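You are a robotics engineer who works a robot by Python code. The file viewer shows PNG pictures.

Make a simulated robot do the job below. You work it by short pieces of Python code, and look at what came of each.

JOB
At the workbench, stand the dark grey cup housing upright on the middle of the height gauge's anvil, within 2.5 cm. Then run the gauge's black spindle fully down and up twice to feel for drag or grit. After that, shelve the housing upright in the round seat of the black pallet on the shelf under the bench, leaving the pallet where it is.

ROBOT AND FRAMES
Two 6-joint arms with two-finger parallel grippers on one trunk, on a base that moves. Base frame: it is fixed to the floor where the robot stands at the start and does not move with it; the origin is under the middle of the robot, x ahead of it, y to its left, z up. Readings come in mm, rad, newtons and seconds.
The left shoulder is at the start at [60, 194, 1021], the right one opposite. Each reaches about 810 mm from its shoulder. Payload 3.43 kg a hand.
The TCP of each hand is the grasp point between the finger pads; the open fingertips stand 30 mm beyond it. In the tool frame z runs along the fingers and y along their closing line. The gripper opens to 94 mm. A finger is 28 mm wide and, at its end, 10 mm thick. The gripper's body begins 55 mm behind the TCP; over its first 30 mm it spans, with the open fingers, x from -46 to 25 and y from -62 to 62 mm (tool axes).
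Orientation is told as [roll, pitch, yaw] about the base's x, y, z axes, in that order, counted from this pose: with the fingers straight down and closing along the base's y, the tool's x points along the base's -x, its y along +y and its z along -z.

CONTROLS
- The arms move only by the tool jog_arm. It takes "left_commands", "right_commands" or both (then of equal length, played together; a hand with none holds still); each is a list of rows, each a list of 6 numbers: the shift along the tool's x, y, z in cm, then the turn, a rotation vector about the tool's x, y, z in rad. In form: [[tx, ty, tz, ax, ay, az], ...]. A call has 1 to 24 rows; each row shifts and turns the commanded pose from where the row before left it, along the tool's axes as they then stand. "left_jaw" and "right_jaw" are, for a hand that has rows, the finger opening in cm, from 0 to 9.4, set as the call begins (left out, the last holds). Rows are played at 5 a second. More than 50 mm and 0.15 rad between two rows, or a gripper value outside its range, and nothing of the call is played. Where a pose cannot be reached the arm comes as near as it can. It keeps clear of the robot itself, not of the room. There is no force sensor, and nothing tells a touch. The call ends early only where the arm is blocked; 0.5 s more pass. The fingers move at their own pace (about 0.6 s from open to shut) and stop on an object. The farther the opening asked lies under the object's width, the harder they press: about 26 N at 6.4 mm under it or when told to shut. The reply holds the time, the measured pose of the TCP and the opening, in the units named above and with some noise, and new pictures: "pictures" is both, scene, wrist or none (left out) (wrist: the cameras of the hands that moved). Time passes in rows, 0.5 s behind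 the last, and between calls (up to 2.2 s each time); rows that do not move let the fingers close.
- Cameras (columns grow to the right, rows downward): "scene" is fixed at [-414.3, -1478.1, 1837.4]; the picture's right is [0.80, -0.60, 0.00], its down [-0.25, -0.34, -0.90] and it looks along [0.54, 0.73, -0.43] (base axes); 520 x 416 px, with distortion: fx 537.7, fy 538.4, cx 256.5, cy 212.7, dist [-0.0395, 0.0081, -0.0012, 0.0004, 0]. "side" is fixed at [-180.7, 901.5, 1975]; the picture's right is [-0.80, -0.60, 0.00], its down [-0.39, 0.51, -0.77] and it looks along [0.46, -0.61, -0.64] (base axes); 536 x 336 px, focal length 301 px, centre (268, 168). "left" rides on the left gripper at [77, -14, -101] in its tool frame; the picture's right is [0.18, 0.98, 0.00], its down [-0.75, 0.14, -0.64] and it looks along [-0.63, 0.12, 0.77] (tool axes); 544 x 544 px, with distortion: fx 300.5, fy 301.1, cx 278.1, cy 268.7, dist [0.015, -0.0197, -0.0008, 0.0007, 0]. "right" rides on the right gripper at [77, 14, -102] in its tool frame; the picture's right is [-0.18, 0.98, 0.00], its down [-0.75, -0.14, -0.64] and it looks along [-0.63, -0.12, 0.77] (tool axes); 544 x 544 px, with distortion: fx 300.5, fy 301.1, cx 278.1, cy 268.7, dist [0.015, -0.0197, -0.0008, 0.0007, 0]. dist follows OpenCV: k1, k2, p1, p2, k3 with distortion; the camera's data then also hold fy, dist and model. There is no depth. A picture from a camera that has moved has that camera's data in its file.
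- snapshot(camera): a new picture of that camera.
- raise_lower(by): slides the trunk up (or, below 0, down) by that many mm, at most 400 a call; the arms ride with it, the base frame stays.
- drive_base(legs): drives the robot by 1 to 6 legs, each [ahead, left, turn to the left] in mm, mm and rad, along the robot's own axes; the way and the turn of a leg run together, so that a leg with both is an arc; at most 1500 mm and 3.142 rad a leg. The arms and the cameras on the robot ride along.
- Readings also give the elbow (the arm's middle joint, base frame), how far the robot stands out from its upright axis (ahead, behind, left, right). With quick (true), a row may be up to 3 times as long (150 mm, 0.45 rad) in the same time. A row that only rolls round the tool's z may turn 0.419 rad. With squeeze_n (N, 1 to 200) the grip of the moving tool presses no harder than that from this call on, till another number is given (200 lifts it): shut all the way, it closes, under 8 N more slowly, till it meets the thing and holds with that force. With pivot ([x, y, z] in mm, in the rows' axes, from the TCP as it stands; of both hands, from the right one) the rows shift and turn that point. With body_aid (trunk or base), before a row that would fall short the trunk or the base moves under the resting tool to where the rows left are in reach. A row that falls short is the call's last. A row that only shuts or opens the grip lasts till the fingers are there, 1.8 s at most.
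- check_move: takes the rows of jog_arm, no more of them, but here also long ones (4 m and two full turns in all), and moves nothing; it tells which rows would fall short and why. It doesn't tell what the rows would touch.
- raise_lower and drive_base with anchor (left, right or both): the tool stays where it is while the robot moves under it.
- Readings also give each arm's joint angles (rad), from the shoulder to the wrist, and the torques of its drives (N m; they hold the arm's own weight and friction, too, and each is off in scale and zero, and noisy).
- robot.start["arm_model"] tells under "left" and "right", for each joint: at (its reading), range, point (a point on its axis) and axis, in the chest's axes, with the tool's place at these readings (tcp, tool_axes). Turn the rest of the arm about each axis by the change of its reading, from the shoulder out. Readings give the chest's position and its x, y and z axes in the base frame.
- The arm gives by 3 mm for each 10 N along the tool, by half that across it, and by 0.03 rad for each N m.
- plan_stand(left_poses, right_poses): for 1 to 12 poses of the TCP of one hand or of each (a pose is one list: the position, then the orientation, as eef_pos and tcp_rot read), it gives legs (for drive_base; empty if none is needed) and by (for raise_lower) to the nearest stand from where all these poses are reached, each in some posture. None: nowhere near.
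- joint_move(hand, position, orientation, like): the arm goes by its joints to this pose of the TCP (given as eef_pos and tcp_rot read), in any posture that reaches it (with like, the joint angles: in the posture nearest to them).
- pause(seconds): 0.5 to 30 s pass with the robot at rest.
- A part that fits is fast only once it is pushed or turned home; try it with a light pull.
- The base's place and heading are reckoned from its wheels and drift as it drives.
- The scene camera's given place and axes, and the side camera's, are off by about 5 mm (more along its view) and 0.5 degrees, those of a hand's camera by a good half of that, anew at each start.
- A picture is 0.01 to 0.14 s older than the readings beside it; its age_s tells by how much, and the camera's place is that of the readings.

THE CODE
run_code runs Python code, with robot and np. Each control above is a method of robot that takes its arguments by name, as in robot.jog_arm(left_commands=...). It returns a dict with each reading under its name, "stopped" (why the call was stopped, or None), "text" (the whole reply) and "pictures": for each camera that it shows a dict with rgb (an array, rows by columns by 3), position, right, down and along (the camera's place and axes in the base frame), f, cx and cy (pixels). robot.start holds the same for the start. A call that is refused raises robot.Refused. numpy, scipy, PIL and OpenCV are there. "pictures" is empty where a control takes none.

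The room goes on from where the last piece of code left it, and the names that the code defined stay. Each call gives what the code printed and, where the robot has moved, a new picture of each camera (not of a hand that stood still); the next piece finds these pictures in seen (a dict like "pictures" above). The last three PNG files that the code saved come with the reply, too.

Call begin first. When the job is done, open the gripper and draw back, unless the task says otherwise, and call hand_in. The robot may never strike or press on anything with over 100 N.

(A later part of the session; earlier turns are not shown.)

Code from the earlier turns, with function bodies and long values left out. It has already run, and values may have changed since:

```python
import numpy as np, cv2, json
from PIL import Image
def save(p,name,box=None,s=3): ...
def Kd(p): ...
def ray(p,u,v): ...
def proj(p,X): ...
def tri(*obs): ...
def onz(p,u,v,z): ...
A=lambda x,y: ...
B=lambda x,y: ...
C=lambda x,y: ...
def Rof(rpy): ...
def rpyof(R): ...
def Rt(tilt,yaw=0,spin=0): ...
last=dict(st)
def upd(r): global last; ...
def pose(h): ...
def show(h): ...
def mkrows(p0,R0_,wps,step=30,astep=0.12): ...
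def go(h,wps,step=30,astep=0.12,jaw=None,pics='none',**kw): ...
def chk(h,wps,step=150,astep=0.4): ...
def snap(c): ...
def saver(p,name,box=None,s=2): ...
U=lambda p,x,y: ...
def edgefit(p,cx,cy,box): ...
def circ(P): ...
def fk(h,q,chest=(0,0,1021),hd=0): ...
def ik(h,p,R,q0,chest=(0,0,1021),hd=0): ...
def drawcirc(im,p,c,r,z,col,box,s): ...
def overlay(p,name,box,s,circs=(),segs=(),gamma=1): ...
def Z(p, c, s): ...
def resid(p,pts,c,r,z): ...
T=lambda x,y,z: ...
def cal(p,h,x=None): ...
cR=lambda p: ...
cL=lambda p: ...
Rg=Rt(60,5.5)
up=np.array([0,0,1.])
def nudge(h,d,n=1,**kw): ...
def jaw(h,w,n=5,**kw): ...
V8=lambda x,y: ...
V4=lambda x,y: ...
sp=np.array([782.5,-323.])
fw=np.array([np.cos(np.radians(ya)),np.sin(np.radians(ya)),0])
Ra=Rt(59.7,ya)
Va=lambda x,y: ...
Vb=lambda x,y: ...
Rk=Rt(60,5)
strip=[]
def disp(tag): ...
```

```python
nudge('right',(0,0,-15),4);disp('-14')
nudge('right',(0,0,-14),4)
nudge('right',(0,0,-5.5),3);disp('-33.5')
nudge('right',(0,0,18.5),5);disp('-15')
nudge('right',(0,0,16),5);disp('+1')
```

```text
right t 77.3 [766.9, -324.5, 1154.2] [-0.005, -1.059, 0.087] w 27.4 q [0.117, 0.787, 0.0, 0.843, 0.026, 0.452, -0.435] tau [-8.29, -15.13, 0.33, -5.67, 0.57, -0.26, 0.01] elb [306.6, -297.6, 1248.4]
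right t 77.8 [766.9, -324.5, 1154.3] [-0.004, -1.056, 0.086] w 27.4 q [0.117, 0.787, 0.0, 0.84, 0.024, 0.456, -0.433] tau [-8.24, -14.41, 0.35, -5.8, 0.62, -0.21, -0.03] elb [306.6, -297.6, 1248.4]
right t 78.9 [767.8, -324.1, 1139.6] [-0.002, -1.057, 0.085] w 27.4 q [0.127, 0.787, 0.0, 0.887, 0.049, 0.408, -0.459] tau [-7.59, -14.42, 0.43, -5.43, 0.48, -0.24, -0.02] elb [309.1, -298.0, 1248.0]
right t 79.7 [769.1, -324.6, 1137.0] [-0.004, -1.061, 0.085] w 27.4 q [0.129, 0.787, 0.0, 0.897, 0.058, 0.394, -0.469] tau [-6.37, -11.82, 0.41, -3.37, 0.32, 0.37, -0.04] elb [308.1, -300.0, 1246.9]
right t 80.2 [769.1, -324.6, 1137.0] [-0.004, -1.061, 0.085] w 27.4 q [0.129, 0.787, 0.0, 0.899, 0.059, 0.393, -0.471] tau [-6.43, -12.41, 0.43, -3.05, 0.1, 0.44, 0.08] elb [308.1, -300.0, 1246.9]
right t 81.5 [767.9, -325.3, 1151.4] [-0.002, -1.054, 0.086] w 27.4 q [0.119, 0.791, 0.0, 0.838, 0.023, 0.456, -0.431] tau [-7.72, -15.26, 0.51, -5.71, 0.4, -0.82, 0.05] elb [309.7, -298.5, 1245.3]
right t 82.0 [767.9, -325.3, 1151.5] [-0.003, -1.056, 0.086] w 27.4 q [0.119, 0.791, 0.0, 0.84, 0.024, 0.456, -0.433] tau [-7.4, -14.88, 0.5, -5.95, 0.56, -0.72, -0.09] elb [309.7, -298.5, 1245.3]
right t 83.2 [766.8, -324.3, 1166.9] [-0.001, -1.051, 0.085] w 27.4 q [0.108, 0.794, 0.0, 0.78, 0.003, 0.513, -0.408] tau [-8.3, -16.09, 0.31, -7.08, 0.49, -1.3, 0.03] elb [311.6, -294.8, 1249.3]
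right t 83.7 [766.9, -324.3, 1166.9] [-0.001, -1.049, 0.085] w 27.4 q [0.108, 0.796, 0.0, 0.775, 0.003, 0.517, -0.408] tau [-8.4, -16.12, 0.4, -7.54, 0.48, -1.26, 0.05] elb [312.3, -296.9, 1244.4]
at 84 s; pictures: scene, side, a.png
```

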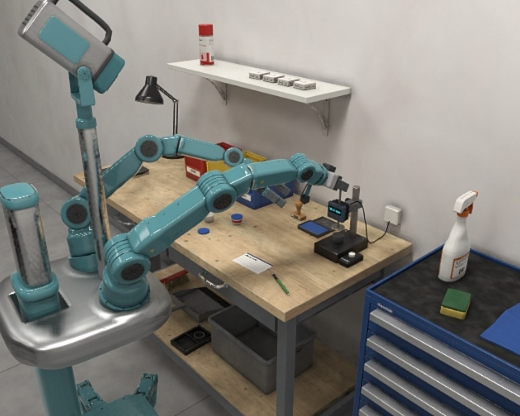

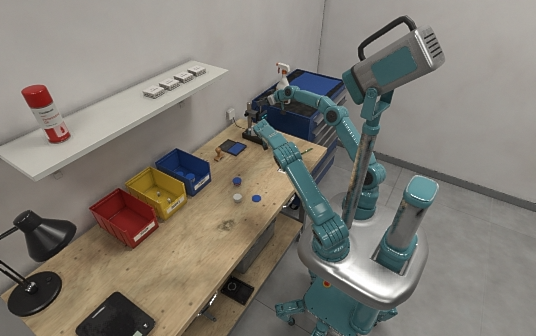

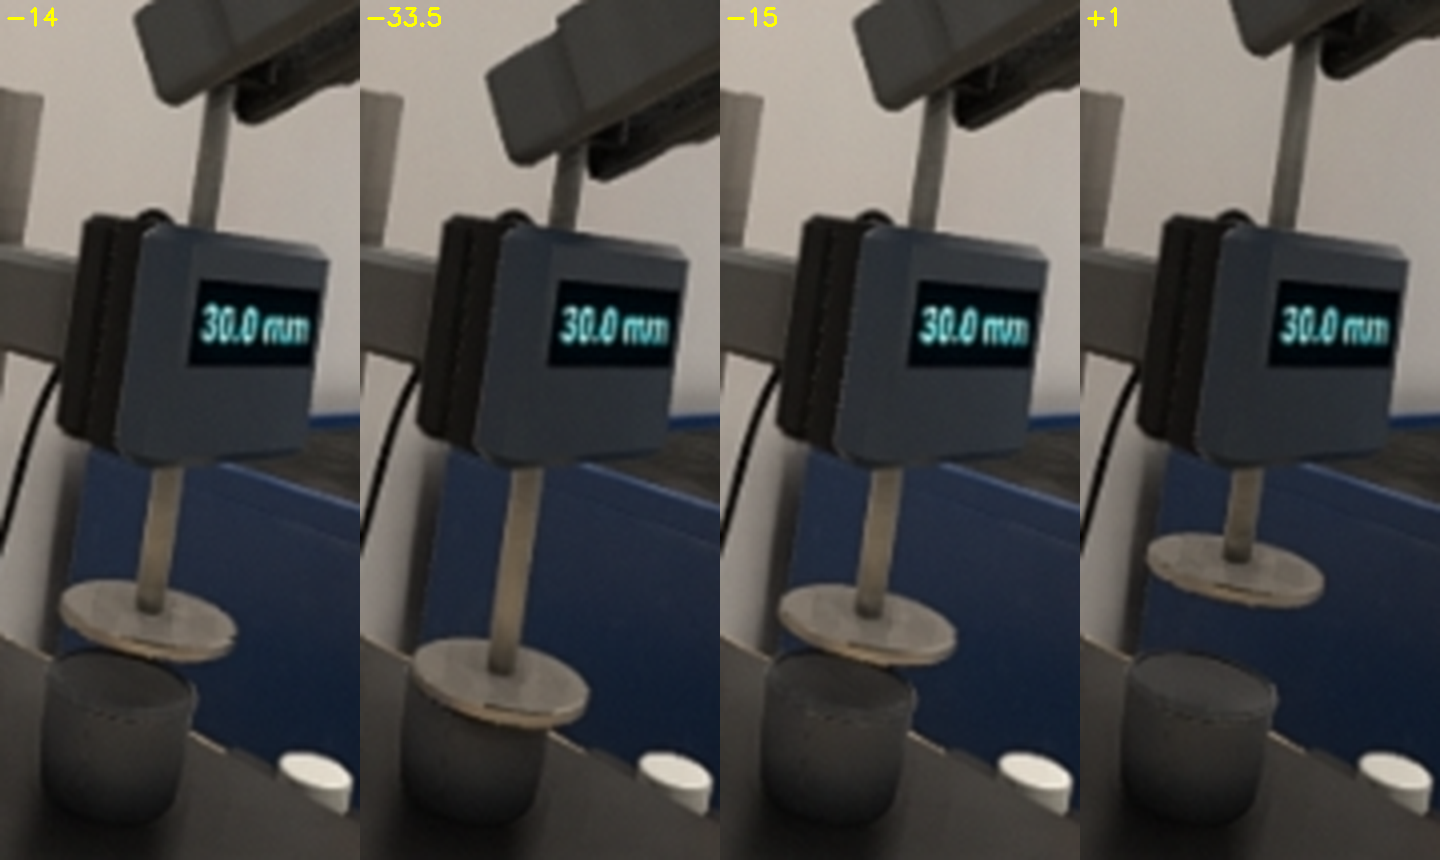

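```python
jaw('right',6.4,4)
p,_=pose('right')
go('right',[(p-50*fw+6*up,Rk),((645,-335,1185),Ra)],step=20)
disp('free')
go('left',[((622,-85,1216),Rt(52,-52))],step=35)
r=upd(robot.raise_lower(by=-190));show('right');show('left')
R17=snap('right');L12=snap('left')
tc=np.array([789.5,-322.4])
overlay(cR(R17),'b.png',(170,110,400,330),4.5,[(sp,24,999.5),(tc,19,939.5),(tc,20.5,968.5)],gamma=.7)
```

```text
right t 84.8 [768.7, -322.6, 1167.9] [-0.001, -1.049, 0.085] w 63.6 q [0.106, 0.799, 0.0, 0.766, 0.0, 0.524, -0.405] tau [-6.09, -16.15, 0.31, -6.72, 0.27, -1.0, -0.04] elb [311.6, -295.5, 1245.6]
right t 86.8 [644.7, -334.5, 1184.4] [-0.004, -1.044, 0.092] w 63.6 q [0.157, 0.316, 0.0, 1.51, 0.168, 0.276, -0.595] tau [-3.76, -11.34, 0.51, -6.76, 0.08, -0.83, -0.01] elb [186.0, -316.1, 1335.2]
right t 87.3 [644.5, -334.5, 1184.3] [-0.003, -1.041, 0.095] w 63.6 q [0.157, 0.316, 0.0, 1.51, 0.166, 0.278, -0.593] tau [-4.29, -11.47, 0.4, -6.78, 0.15, -0.88, 0.03] elb [186.0, -316.1, 1335.2]
left t 88.6 [619.6, -83.7, 1214.9] [-0.004, -0.918, -0.906] w 94.1 q [-0.456, 0.668, 0.0, 1.103, 0.185, 0.719, -0.642] tau [-3.38, -13.85, 0.28, -7.4, 0.33, -0.48, -0.1] elb [266.8, 175.0, 1319.1]
right t 91.6 [644.1, -335.4, 994.1] [-0.005, -1.043, 0.093] w 63.6 q [0.159, 0.318, 0.0, 1.513, 0.175, 0.272, -0.604] tau [-3.99, -11.19, 0.54, -6.34, 0.27, -0.97, -0.04] elb [190.3, -322.5, 1151.3]
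left t 91.6 [621.8, -84.6, 1025.5] [-0.007, -0.918, -0.907] w 94.1 q [-0.454, 0.67, 0.0, 1.107, 0.188, 0.714, -0.646] tau [-3.46, -13.87, 0.2, -6.61, 0.32, -0.58, -0.07] elb [270.4, 173.4, 1131.0]
at 92 s; pictures: scene, right, left, side, a.png, b.png
```

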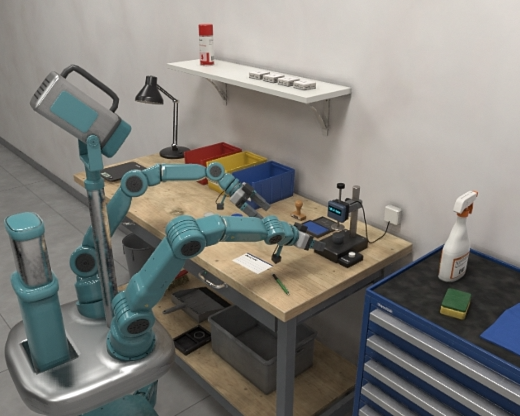

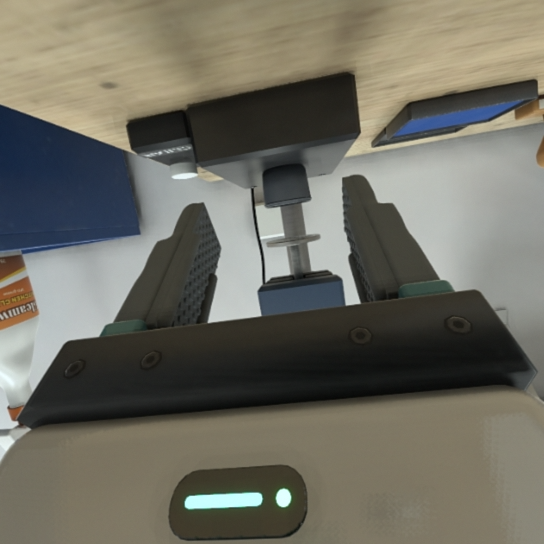

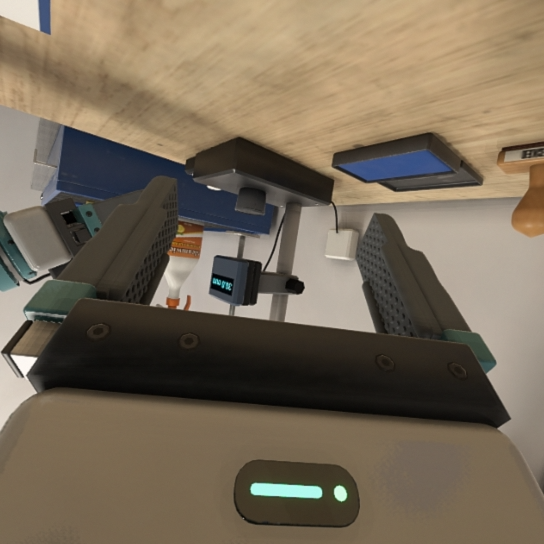

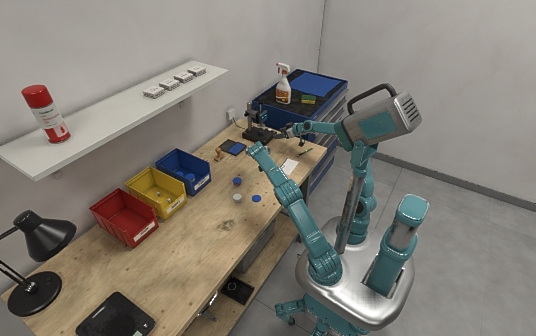

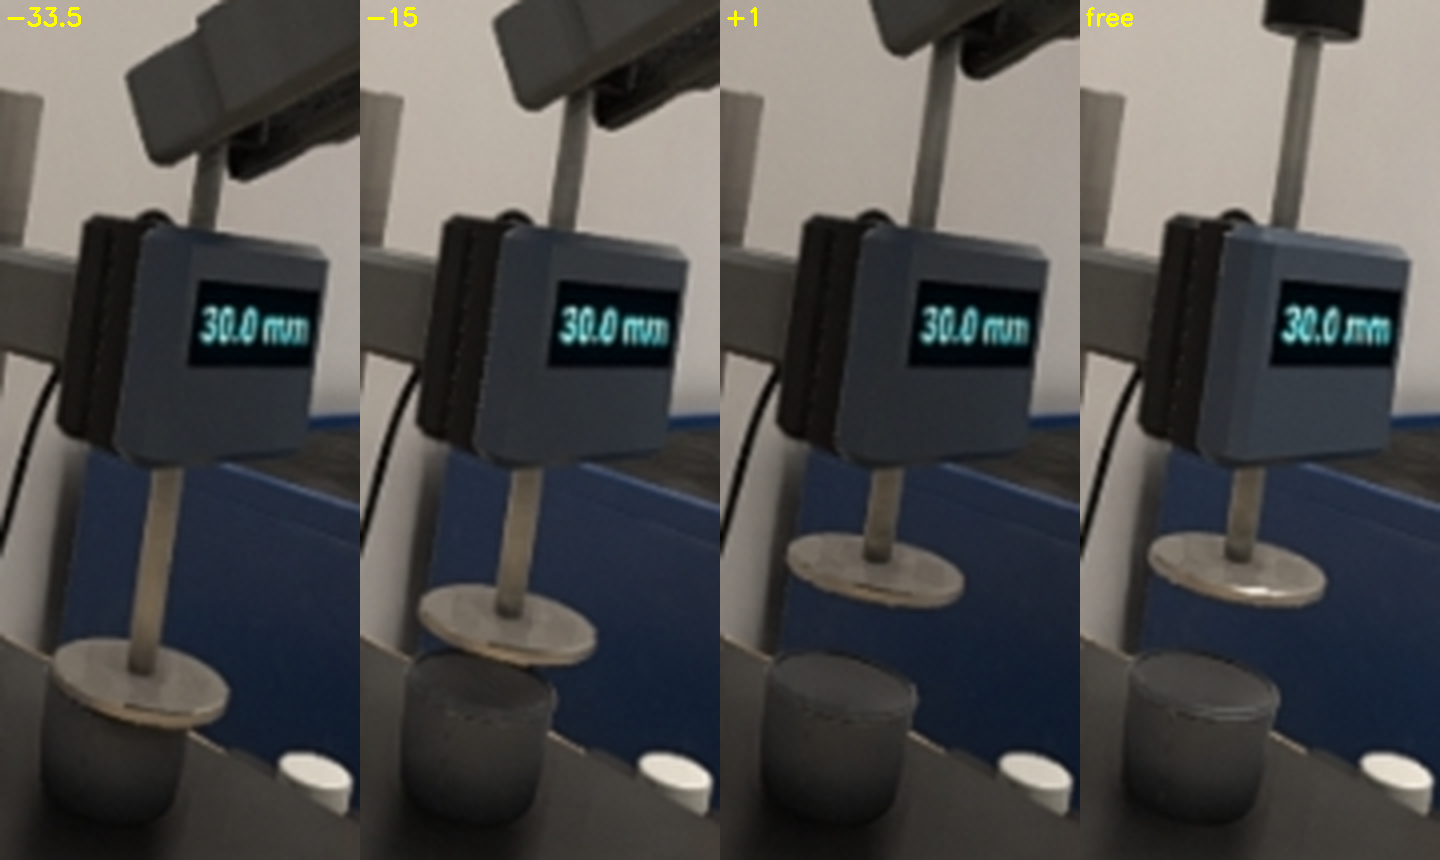

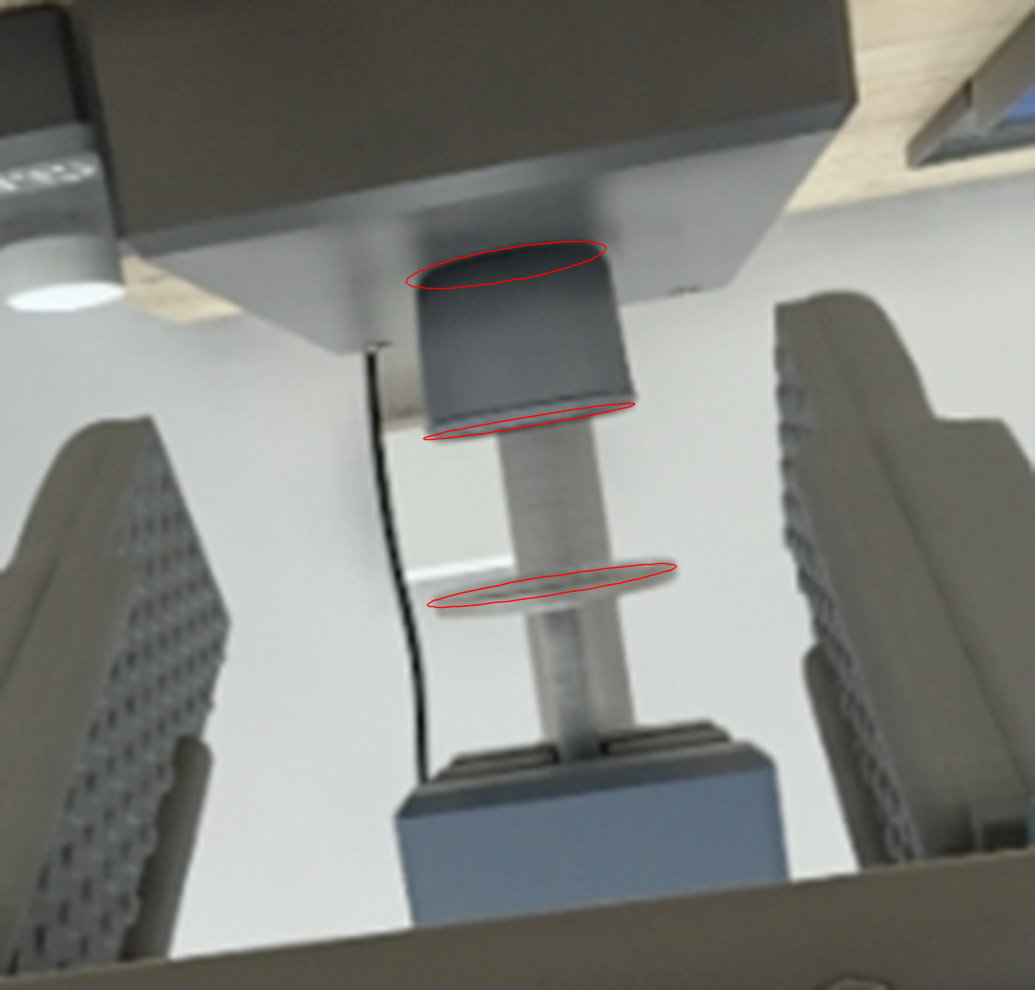

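```python
Tg=np.array([772.6,-323.7,969.8])
go('right',[(Tg-80*fw+12*up,Ra),(Tg-25*fw+6*up,Ra)],step=14)
go('right',[(Tg,Ra)],step=7)
upd(robot.pause(seconds=.5));show('right')
R18=snap('right')
save(R18,'a.png',(150,120,400,320),4)
```

```text
right t 93.6 [747.7, -324.1, 975.6] [-0.005, -1.042, 0.093] w 63.6 q [0.119, 0.702, 0.0, 0.955, 0.03, 0.445, -0.442] tau [-5.51, -15.74, 0.3, -6.54, 0.31, -1.05, -0.04] elb [292.6, -304.7, 1081.1]
right t 94.9 [771.7, -325.0, 969.5] [0.013, -1.048, 0.071] w 63.6 q [0.115, 0.824, 0.0, 0.75, 0.016, 0.52, -0.417] tau [-6.37, -16.73, 0.38, -6.57, 0.14, -1.09, 0.06] elb [312.9, -292.4, 1053.2]
right t 95.4 [771.7, -324.8, 969.8] [0.01, -1.047, 0.073] w 63.6 q [0.115, 0.822, 0.0, 0.752, 0.016, 0.518, -0.415] tau [-6.13, -16.65, 0.4, -6.57, 0.24, -1.02, 0.01] elb [312.9, -292.4, 1053.2]
at 95 s; pictures: scene, right, side, a.png
```

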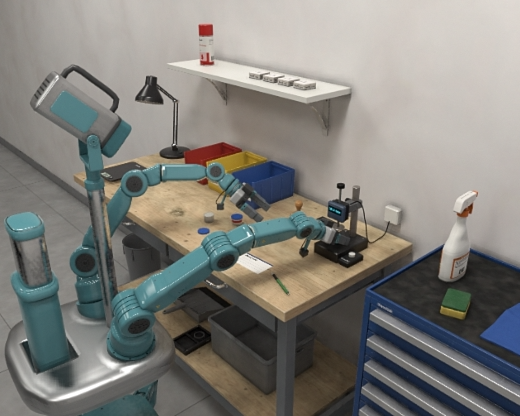

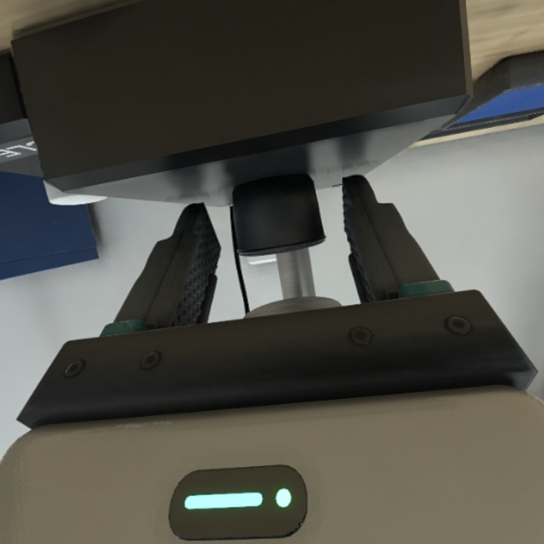

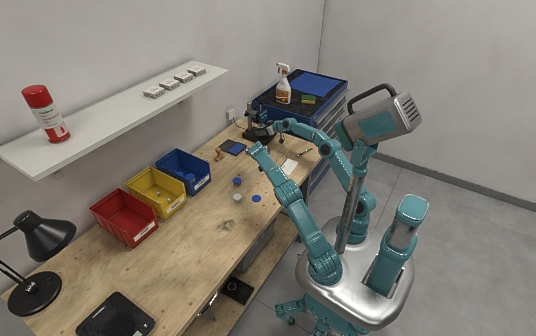

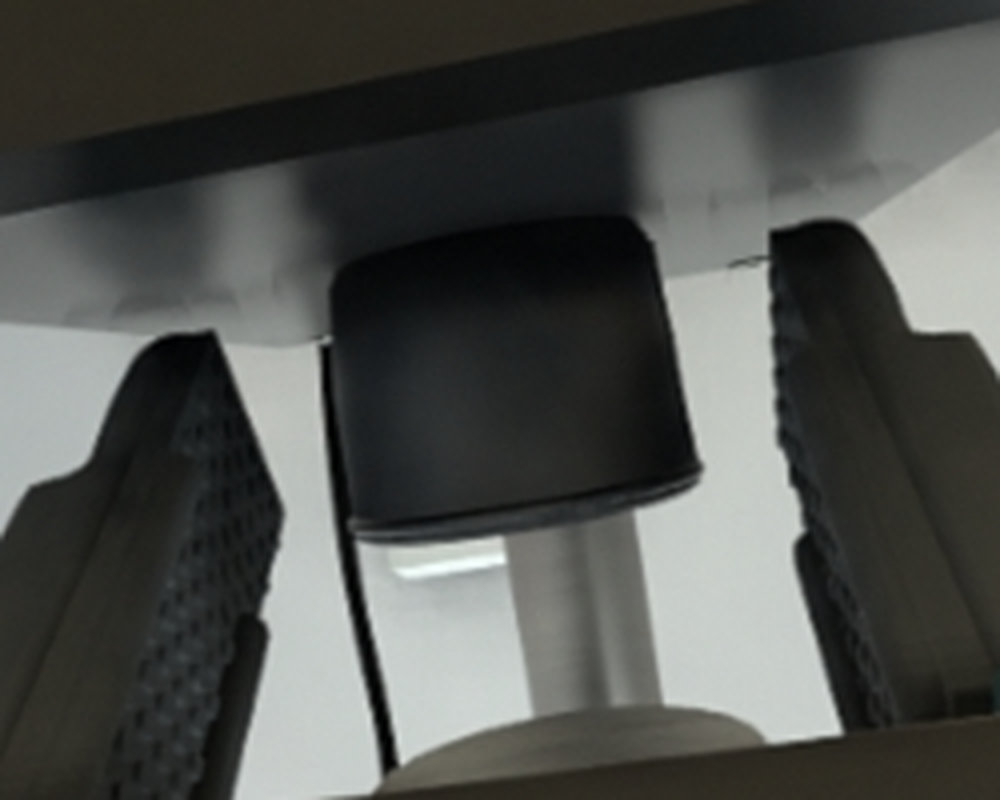

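```python
nudge('right',(0.5,1.4,0),2)
jaw('right',0,7,squeeze_n=16)
Gp2=pose('right');print(Gp2[0])
nudge('right',(0,0,6),2)
p,R=pose('right')
go('right',[(p-60*fw+2*up,R),(p-110*fw+25*up,Rg),((620,-325,1040),Rg)],step=15)
R19=snap('right');save(R19,'a.png',(150,120,400,320),4)
```

```text
right t 96.0 [772.9, -324.3, 970.5] [0.012, -1.048, 0.072] w 63.6 q [0.113, 0.826, 0.0, 0.747, 0.012, 0.52, -0.412] tau [-6.27, -16.02, 0.44, -7.11, 0.17, -0.96, 0.04] elb [317.1, -294.1, 1051.3]
right t 98.3 [772.3, -323.5, 969.2] [0.01, -1.047, 0.073] w 39.4 q [0.112, 0.829, 0.0, 0.744, 0.009, 0.522, -0.408] tau [-6.2, -16.48, 0.36, -6.69, 0.23, -1.04, 0.02] elb [316.1, -292.4, 1053.6]
[ 772.3 -323.5  969.2]
right t 99.0 [773.2, -323.5, 976.2] [0.01, -1.047, 0.073] w 39.4 q [0.108, 0.833, 0.0, 0.717, 0.003, 0.545, -0.403] tau [-6.42, -16.0, 0.38, -6.99, 0.22, -0.92, 0.04] elb [318.4, -292.1, 1049.2]
right t 102.1 [620.3, -324.8, 1039.4] [-0.002, -1.045, 0.103] w 39.4 q [0.11, 0.218, 0.0, 1.511, 0.037, 0.37, -0.449] tau [-3.48, -10.55, 0.58, -6.96, 0.28, -0.9, -0.03] elb [162.1, -314.2, 1165.5]
at 102 s; pictures: scene, right, side, a.png
```

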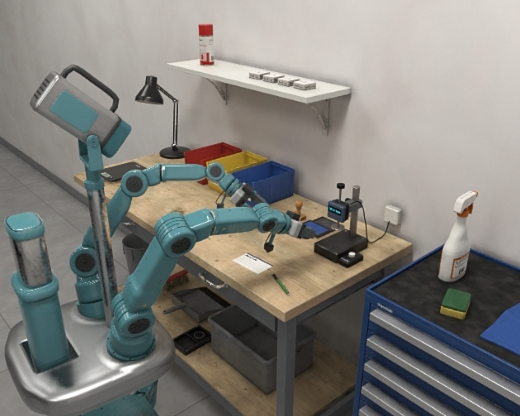

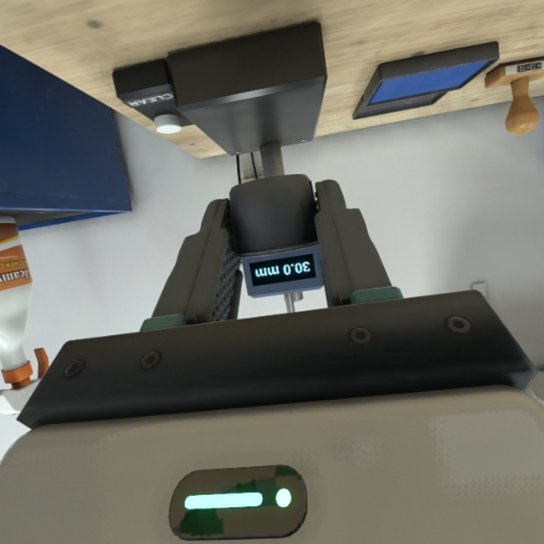

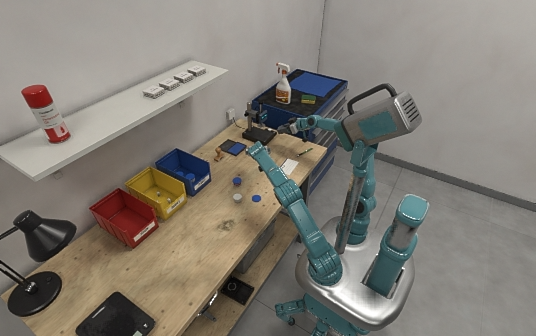

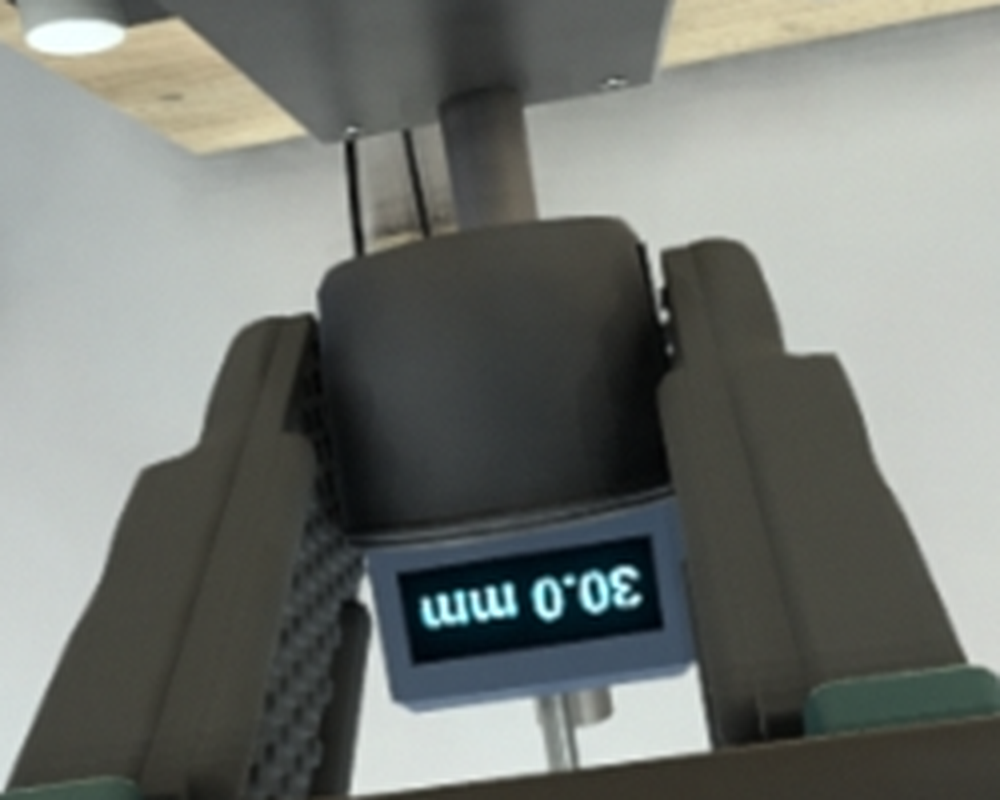

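```python
go('left',[((480,120,1070),Rt(20,-25)),((360,250,1065),Rt(0))],step=40)
r=upd(robot.drive_base(legs=[[-330,130,0]]));print(last['robot x, y, heading'],last['chest position']);show('left');show('right')
La=snap('left')
wp=[((150,330,950),Rt(0,5)),((220,300,700),Rt(5,5))]
chk('left',wp)
print(ik('left',np.array(wp[1][0]),wp[1][1],last['left_joint angles'],last['chest position']))
save(La,'a.png',(170,160,330,320),6)
```

```text
left t 105.0 [358.2, 248.7, 1068.4] [0.004, -0.008, 0.002] w 94.1 q [-0.26, -0.037, 0.0, 1.492, -0.351, 1.763, 0.216] tau [-1.26, -3.17, 0.33, -5.67, -0.01, 0.08, -0.07] elb [89.9, 295.0, 1184.4]
[-320.7, 130.4, -0.015] [-322.7, 132.9, 883.2]
left t 110.3 [31.8, 381.1, 1067.6] [0.005, -0.004, -0.007] w 94.1 q [-0.262, -0.035, 0.0, 1.492, -0.351, 1.763, 0.218] tau [-1.25, -3.74, 0.34, -5.36, 0.06, 0.0, -0.08] elb [-232.6, 429.5, 1186.5]
right t 110.3 [292.4, -193.4, 1040.9] [-0.001, -1.045, 0.097] w 39.4 q [0.11, 0.22, 0.0, 1.51, 0.038, 0.372, -0.45] tau [-3.8, -10.72, 0.55, -6.7, 0.21, -1.03, 0.02] elb [-166.4, -180.0, 1163.2]
every row is in reach
(array([-0.07,  0.8 ,  0.  ,  1.61, -0.55,  0.74,  0.56]), 0.0)
at 110 s; pictures: scene, right, left, side, a.png
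```

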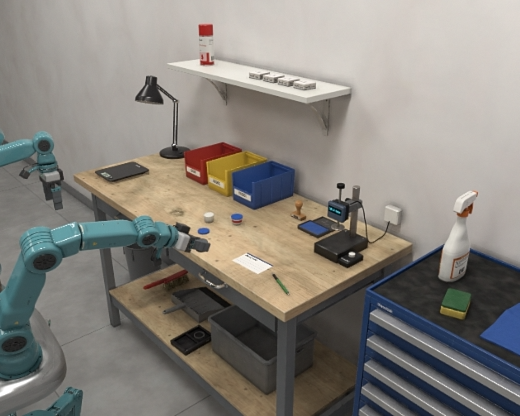

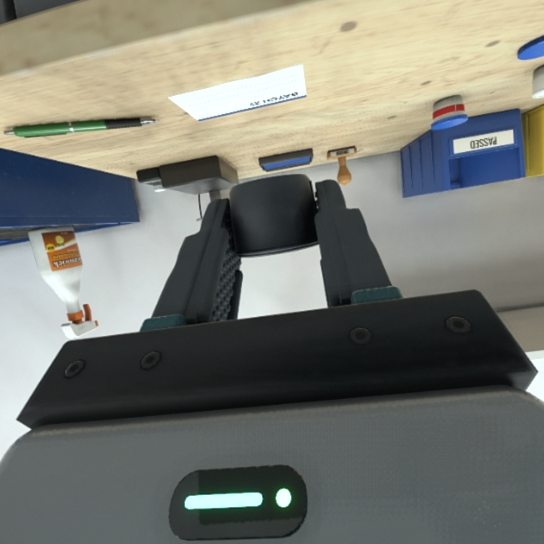

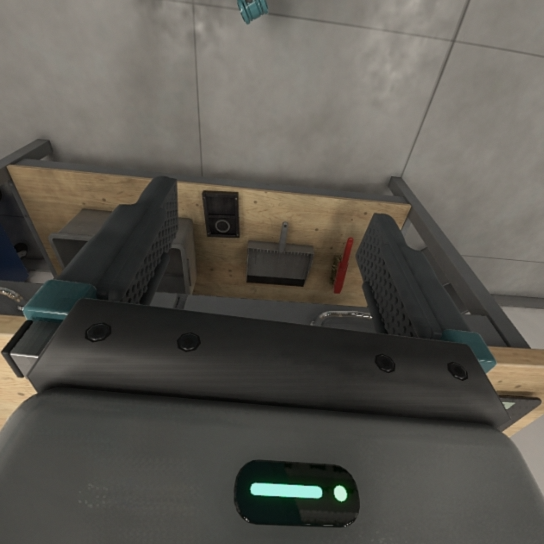

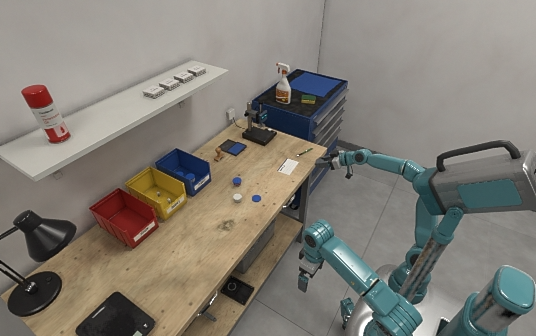

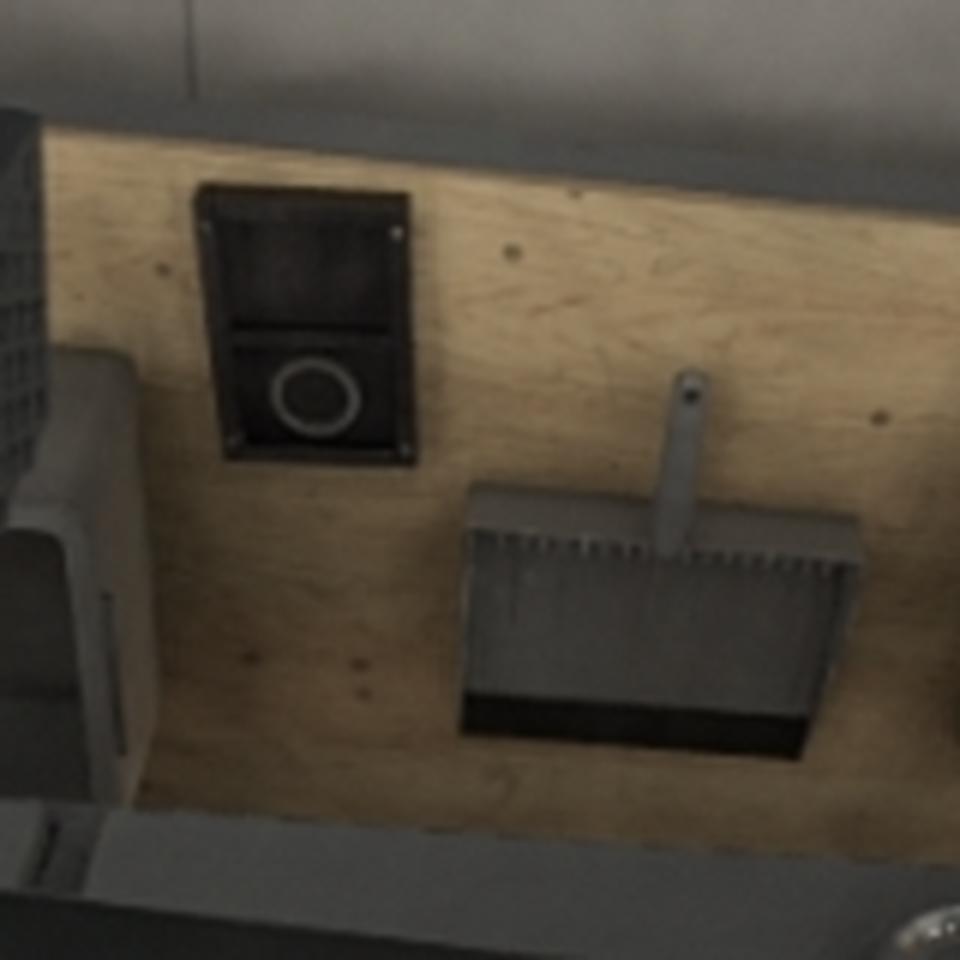

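```python
go('left',[((150,330,950),Rt(0,5)),((230,330,640),Rt(10,5))],step=45)
Lb=snap('left')
go('left',[((270,180,640),Rt(15,25))],step=45)
Lc=snap('left')
S=np.array([545,280,275.])
for p,n in((Lb,'a.png'),(Lc,'b.png')):
    u,v=proj(cL(p),S).astype(int);print(u,v)
    overlay(cL(p),n,(u-80,v-100,u+80,v+60),6.5,gamma=.6)
```

```text
left t 113.4 [230.5, 329.3, 640.4] [0.0, -0.175, 0.087] w 94.1 q [0.051, 0.876, 0.0, 1.669, -0.768, 0.52, 0.684] tau [-4.37, -14.56, 0.24, -3.61, -0.03, -0.17, 0.02] elb [6.1, 393.0, 1040.5]
left t 114.6 [270.9, 179.8, 638.1] [0.002, -0.262, 0.44] w 94.1 q [-0.272, 1.134, 0.0, 1.346, -0.826, 0.726, 1.337] tau [-4.26, -17.21, 0.46, -4.57, -0.04, -0.05, -0.1] elb [33.5, 276.3, 1008.0]
216 216
244 194
at 115 s; pictures: scene, left, side, a.png, b.png
```

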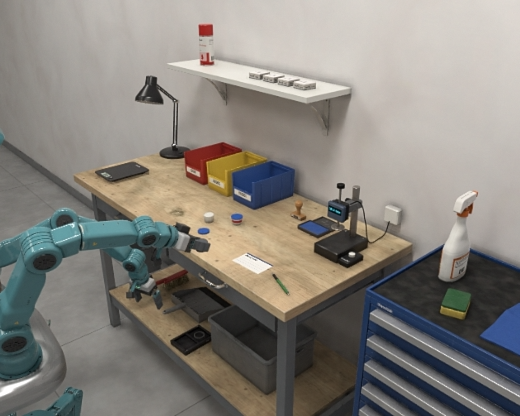

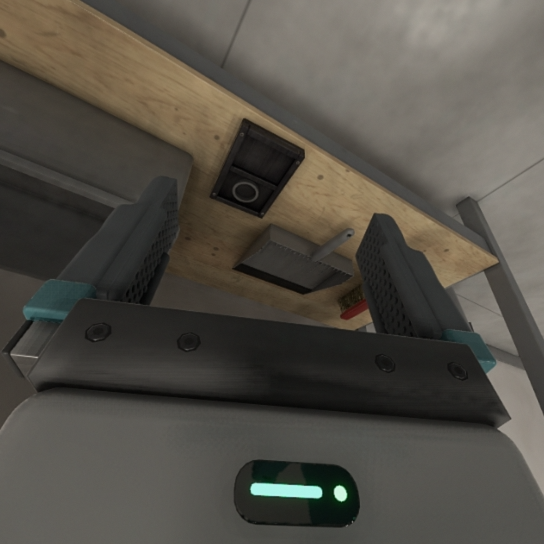

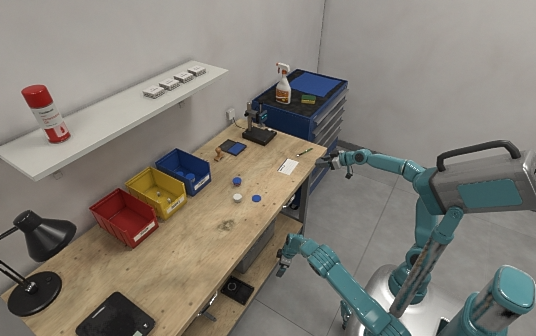

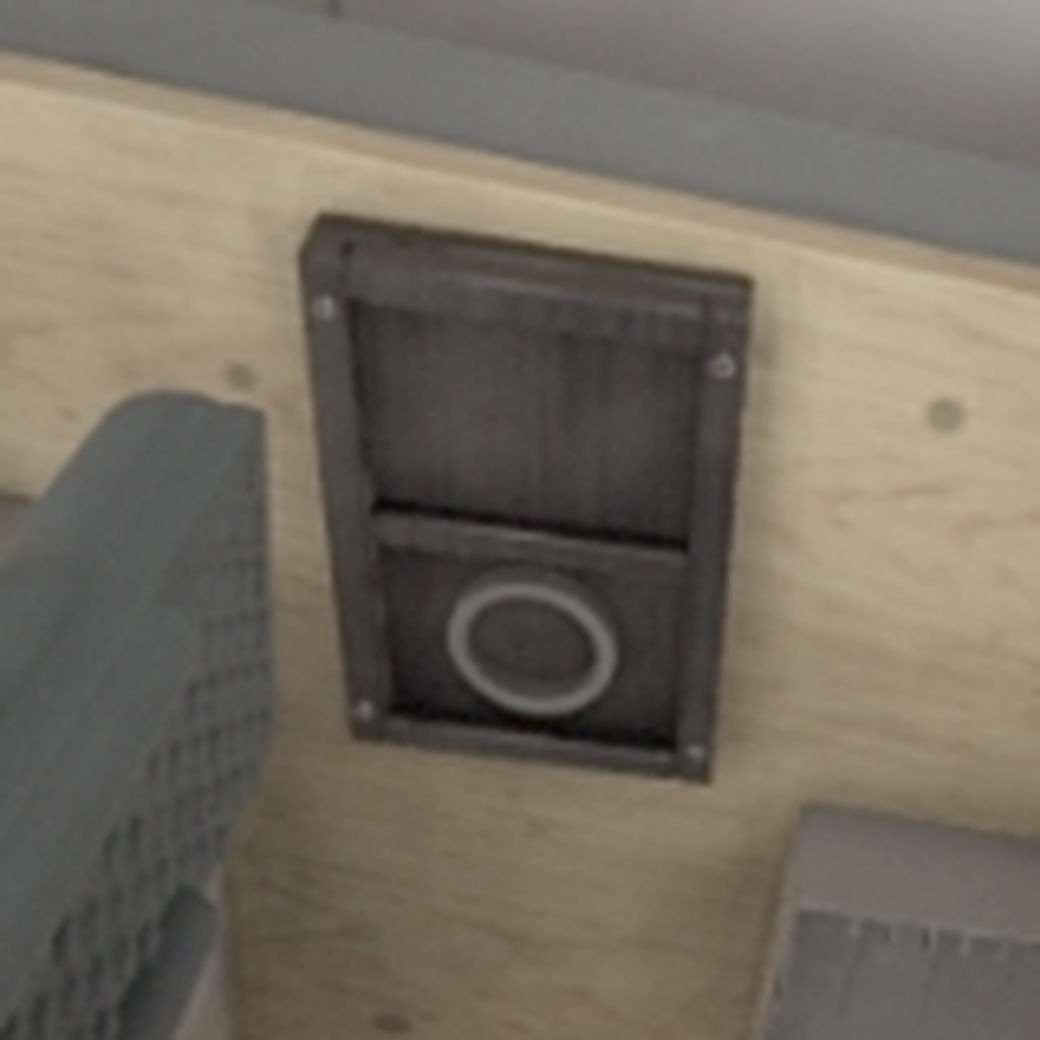

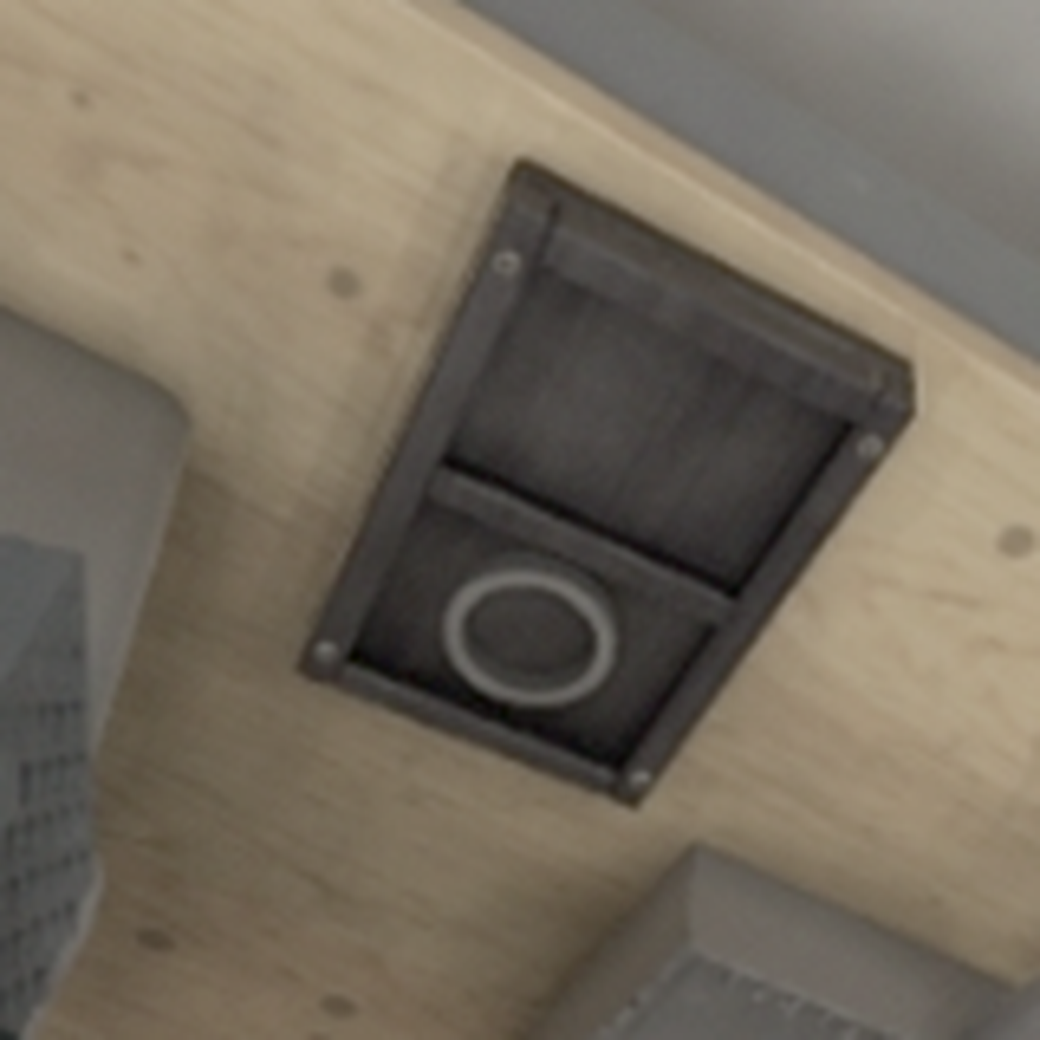

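```python
Wb=lambda x,y:(cL(Lb),216-80+(x+.5)/6.5-.5,216-100+(y+.5)/6.5-.5)
Wc=lambda x,y:(cL(Lc),244-80+(x+.5)/6.5-.5,194-100+(y+.5)/6.5-.5)
Wa=lambda x,y:(cL(La),170+(x+.5)/6-.5,160+(y+.5)/6-.5)
PAL={}
for n,a,b,c in[('sFR',(325,306),(508,262),(208,230)),('sFL',(723,365),(871,445),(397,233)),('sBR',(366,711),(326,652),(233,441)),('sBL',(694,753),(639,777),(405,448)),('ring',(532,648),(530,637),(315,397)),
   ('knot1',(240,376),(343,283),(163,269)),('knot2',(945,414),(1015,541),(512,253)),('knot3',(391,1023),(157,939),(250,658)),('pan',(806,803),(697,843),(471,483))]:
    PAL[n]=tri(Wb(*a),Wc(*b),Wa(*c))[0];print(n,tri(Wb(*a),Wc(*b)),tri(Wb(*a),Wc(*b),Wa(*c)))
zr=PAL['ring'][2]
print('outer',circ(np.array([onz(*Wc(*q),zr) for q in[(443,632),(470,585),(525,567),(585,590),(617,645),(590,692),(535,707),(470,683)]])))
print('inner',circ(np.array([onz(*Wc(*q),zr) for q in[(463,632),(483,598),(525,585),(573,602),(597,645),(577,680),(535,690),(483,672)]])))
print('tub rim',[onz(*Wa(*q),z) for q in[(80,520),(120,800)] for z in (400,430,460)], 'tub foot',onz(*Wc(188,415),260),onz(*Wa(135,360),260))
print('tub rim corner',tri(A(372,700),Wa(120,800)),tri(A(275,755),Wa(75,520)))
print('shelf edge',onz(*Wb(0,80),260),onz(*Wb(1040,292),260))
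```

```text
sFR (array([447.9, 216.9, 268.8]), [0.7, 0.7]) (array([448.7, 217.3, 267.3]), [1.1, 0.6, 0.8])
sFL (array([434.3, 318.8, 269.6]), [0.9, 0.9]) (array([433.3, 318.9, 269.3]), [1.9, 0.5, 2.1])
sBR (array([586.5, 234.5, 269.1]), [0.6, 0.6]) (array([583.5, 234.9, 270.8]), [1.5, 1.2, 2.2])
sBL (array([572.9, 336. , 268.9]), [1.2, 1.2]) (array([570.6, 335.7, 270.2]), [1.9, 0.8, 1.7])
ring (array([548.1, 281.3, 265.6]), [1.1, 1.1]) (array([546.2, 281.2, 266.9]), [1.7, 0.8, 1.2])
knot1 (array([492.1, 190.1, 246.1]), [0.7, 0.7]) (array([489.8, 190.2, 247.9]), [1.7, 0.6, 1.8])
knot2 (array([447.6, 382.3, 245.1]), [0.8, 0.8]) (array([446.8, 382.4, 244.8]), [1.6, 0.3, 1.7])
knot3 (array([768.3, 249.2, 248.8]), [1.0, 1.0]) (array([767.9, 249.1, 249.1]), [1.0, 1.0, 0.1])
pan (array([603.4, 377.8, 249. ]), [0.9, 0.9]) (array([602.2, 377.6, 249.7]), [1.3, 0.7, 0.8])
outer (array([546.6, 281. ]), np.float64(25.6), np.float64(0.41))
inner (array([546.4, 280.9]), np.float64(19.6), np.float64(0.25))
tub rim [array([554.1, 178.2, 400. ]), array([530.6, 185.7, 430. ]), array([507.1, 193.2, 460. ]), array([759.3, 196.7, 400. ]), array([727.7, 203.5, 430. ]), array([696.2, 210.2, 460. ])] tub foot [542.1 171.2 260. ] [542.4 177.2 260. ]
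tub rim corner (array([705.2, 205.4, 437.2]), [10.4, 10.4]) (array([547.7, 180.8, 424.2]), [9.5, 9.5])
shelf edge [416. 137. 260.] [397.3 393.9 260. ]
at 115 s; pictures: none, as the robot has not moved
```

```python
ql=last['left_joint angles']
print('apron bottom',[onz(*Wa(400,825),z) for z in(720,750,780)], tri(Wa(95,810),A(105,500)))
for x0 in(-160,-100,-40):
  for t in(10,20):
    for z in(305,400):
        chh=(x0,60,580)
        q,e=ik('left',np.array([543,281,z]),Rt(t,6),ql,chh);pts=fk('left',q,chh)[2]
        print(x0,t,z,q,e,'elb',pts[3].round(),'wr',pts[5].round())
print('pick')
for chh in[(-322,132,883),(-322,132,1020),(-150,60,883),(-150,60,1020),(-100,60,883)]:
    for y in(30,140,220):
        q,e=ik('left',np.array([410,y,946]),Rt(15,0),ql,chh);print(chh,y,q,e)
for y in(30,140):
    print(ik('right',np.array([395,y,930]),Rt(60,15),last['right_joint angles'],last['chest position']))
```

```text
apron bottom [array([418.4, 365.4, 720. ]), array([387.2, 365.7, 750. ]), array([355.9, 365.9, 780. ])] (array([414.3, 266.3, 746.9]), [9.4, 9.4])
-160 10 305 [ 0.08  1.56  0.    0.23 -0.38  1.14  0.12] 5.9 elb [218. 267. 542.] wr [499. 279. 508.]
-160 10 400 [ 0.02  1.42  0.    0.23 -0.37  1.31  0.11] 3.0 elb [220. 265. 590.] wr [503. 275. 600.]
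-160 20 305 [ 0.08  1.31  0.    0.81 -0.54  0.69  0.32] 0.0 elb [216. 295. 617.] wr [473. 274. 500.]
-160 20 400 [ 0.02  1.13  0.    0.87 -0.49  0.82  0.3 ] 0.0 elb [203. 296. 676.] wr [473. 272. 594.]
-100 10 305 [ 0.08  1.18  0.    1.06 -0.52  0.75  0.35] 0.0 elb [267. 308. 655.] wr [509. 276. 510.]
-100 10 400 [ 0.03  1.    0.    1.1  -0.46  0.9   0.32] 0.0 elb [247. 311. 711.] wr [507. 280. 603.]
-100 20 305 [ 0.09  1.1   0.    1.3  -0.8   0.47  0.63] 0.0 elb [259. 319. 677.] wr [474. 274. 498.]
-100 20 400 [ 0.03  0.91  0.    1.34 -0.65  0.61  0.5 ] 0.0 elb [233. 320. 735.] wr [474. 275. 592.]
-40 10 305 [ 0.1   1.01  0.    1.46 -0.69  0.55  0.56] 0.0 elb [307. 329. 701.] wr [508. 280. 508.]
-40 10 400 [ 0.03  0.82  0.    1.49 -0.56  0.72  0.45] 0.0 elb [277. 327. 758.] wr [508. 278. 601.]
-40 20 305 [ 0.1   0.96  0.    1.64 -1.2   0.35  1.05] 0.0 elb [300. 334. 715.] wr [474. 273. 500.]
-40 20 400 [ 0.03  0.75  0.    1.68 -0.85  0.48  0.74] 0.0 elb [263. 333. 774.] wr [473. 274. 593.]
pick
(-322, 132, 883) 30 [-0.53  1.27  0.    0.23 -0.45  1.26  0.47] 91.1
(-322, 132, 883) 140 [-0.4   1.2   0.    0.23 -0.43  1.36  0.32] 65.0
(-322, 132, 883) 220 [-0.3   1.15  0.    0.23 -0.41  1.41  0.21] 53.1
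(-322, 132, 1020) 30 [-0.47  1.45  0.    0.23 -0.45  1.16  0.5 ] 65.7
(-322, 132, 1020) 140 [-0.34  1.39  0.    0.23 -0.42  1.26  0.34] 37.9
(-322, 132, 1020) 220 [-0.23  1.34  0.    0.23 -0.4   1.3   0.22] 25.2
(-150, 60, 883) 30 [-0.59  0.82  0.    0.97 -0.44  1.35  0.64] 0.0
(-150, 60, 883) 140 [-0.42  0.59  0.    1.24 -0.45  1.23  0.5 ] 0.0
(-150, 60, 883) 220 [-0.27  0.49  0.    1.31 -0.43  1.19  0.35] 0.0
(-150, 60, 1020) 30 [-0.52  0.87  0.    1.33 -0.54  0.94  0.79] 0.0
(-150, 60, 1020) 140 [-0.32  0.69  0.    1.55 -0.57  0.83  0.65] 0.0
(-150, 60, 1020) 220 [-0.17  0.59  0.    1.62 -0.55  0.79  0.48] 0.0
(-100, 60, 883) 30 [-0.65  0.65  0.    1.27 -0.46  1.25  0.76] 0.0
(-100, 60, 883) 140 [-0.46  0.44  0.    1.49 -0.47  1.16  0.59] 0.0
(-100, 60, 883) 220 [-0.3   0.33  0.    1.56 -0.45  1.13  0.42] 0.0
(array([-0.19,  0.69,  0.  ,  1.37, -0.88,  0.16,  0.55]), 0.0)
(array([-0.39,  0.83,  0.  ,  1.23, -1.19,  0.31,  0.96]), 0.0)
at 115 s; pictures: none, as the robot has not moved
```

```python
go('left',[((180,320,720),Rt(10,5)),((120,350,950),Rt(5,5)),((90,370,1070),Rt(5,0))],step=45)
go('right',[((375,10,1020),Rg),((395,20,975),Rg)],step=25)
go('right',[((397,20,938),Rg)],step=12)
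upd(robot.pause(seconds=.5));show('right')
R20=snap('right');save(R20,'a.png',(150,90,400,320),4)
```

```text
left t 118.1 [88.2, 372.9, 1069.4] [-0.005, -0.089, -0.001] w 94.1 q [-0.251, 0.093, 0.0, 1.344, -0.361, 1.693, 0.204] tau [-1.9, -5.64, 0.26, -5.8, 0.02, 0.0, 0.03] elb [-194.8, 416.9, 1181.9]
right t 120.9 [397.4, 19.2, 975.8] [0.0, -1.044, 0.097] w 39.4 q [-0.278, 0.682, 0.0, 1.248, -1.023, 0.375, 0.778] tau [-5.55, -14.61, 0.55, -6.56, -0.17, -0.73, -0.04] elb [-45.4, -86.7, 1114.1]
right t 122.2 [395.7, 21.3, 939.6] [0.0, -1.044, 0.096] w 39.4 q [-0.255, 0.707, 0.0, 1.332, -1.288, 0.311, 1.051] tau [-5.48, -14.29, 0.45, -6.51, -0.19, -0.52, -0.05] elb [-40.4, -86.8, 1107.7]
right t 122.7 [395.5, 21.4, 939.7] [0.001, -1.045, 0.096] w 39.4 q [-0.255, 0.707, 0.0, 1.332, -1.286, 0.312, 1.049] tau [-5.64, -14.41, 0.32, -6.75, -0.24, -0.54, -0.03] elb [-40.4, -86.8, 1107.7]
at 123 s; pictures: scene, right, left, side, a.png
```

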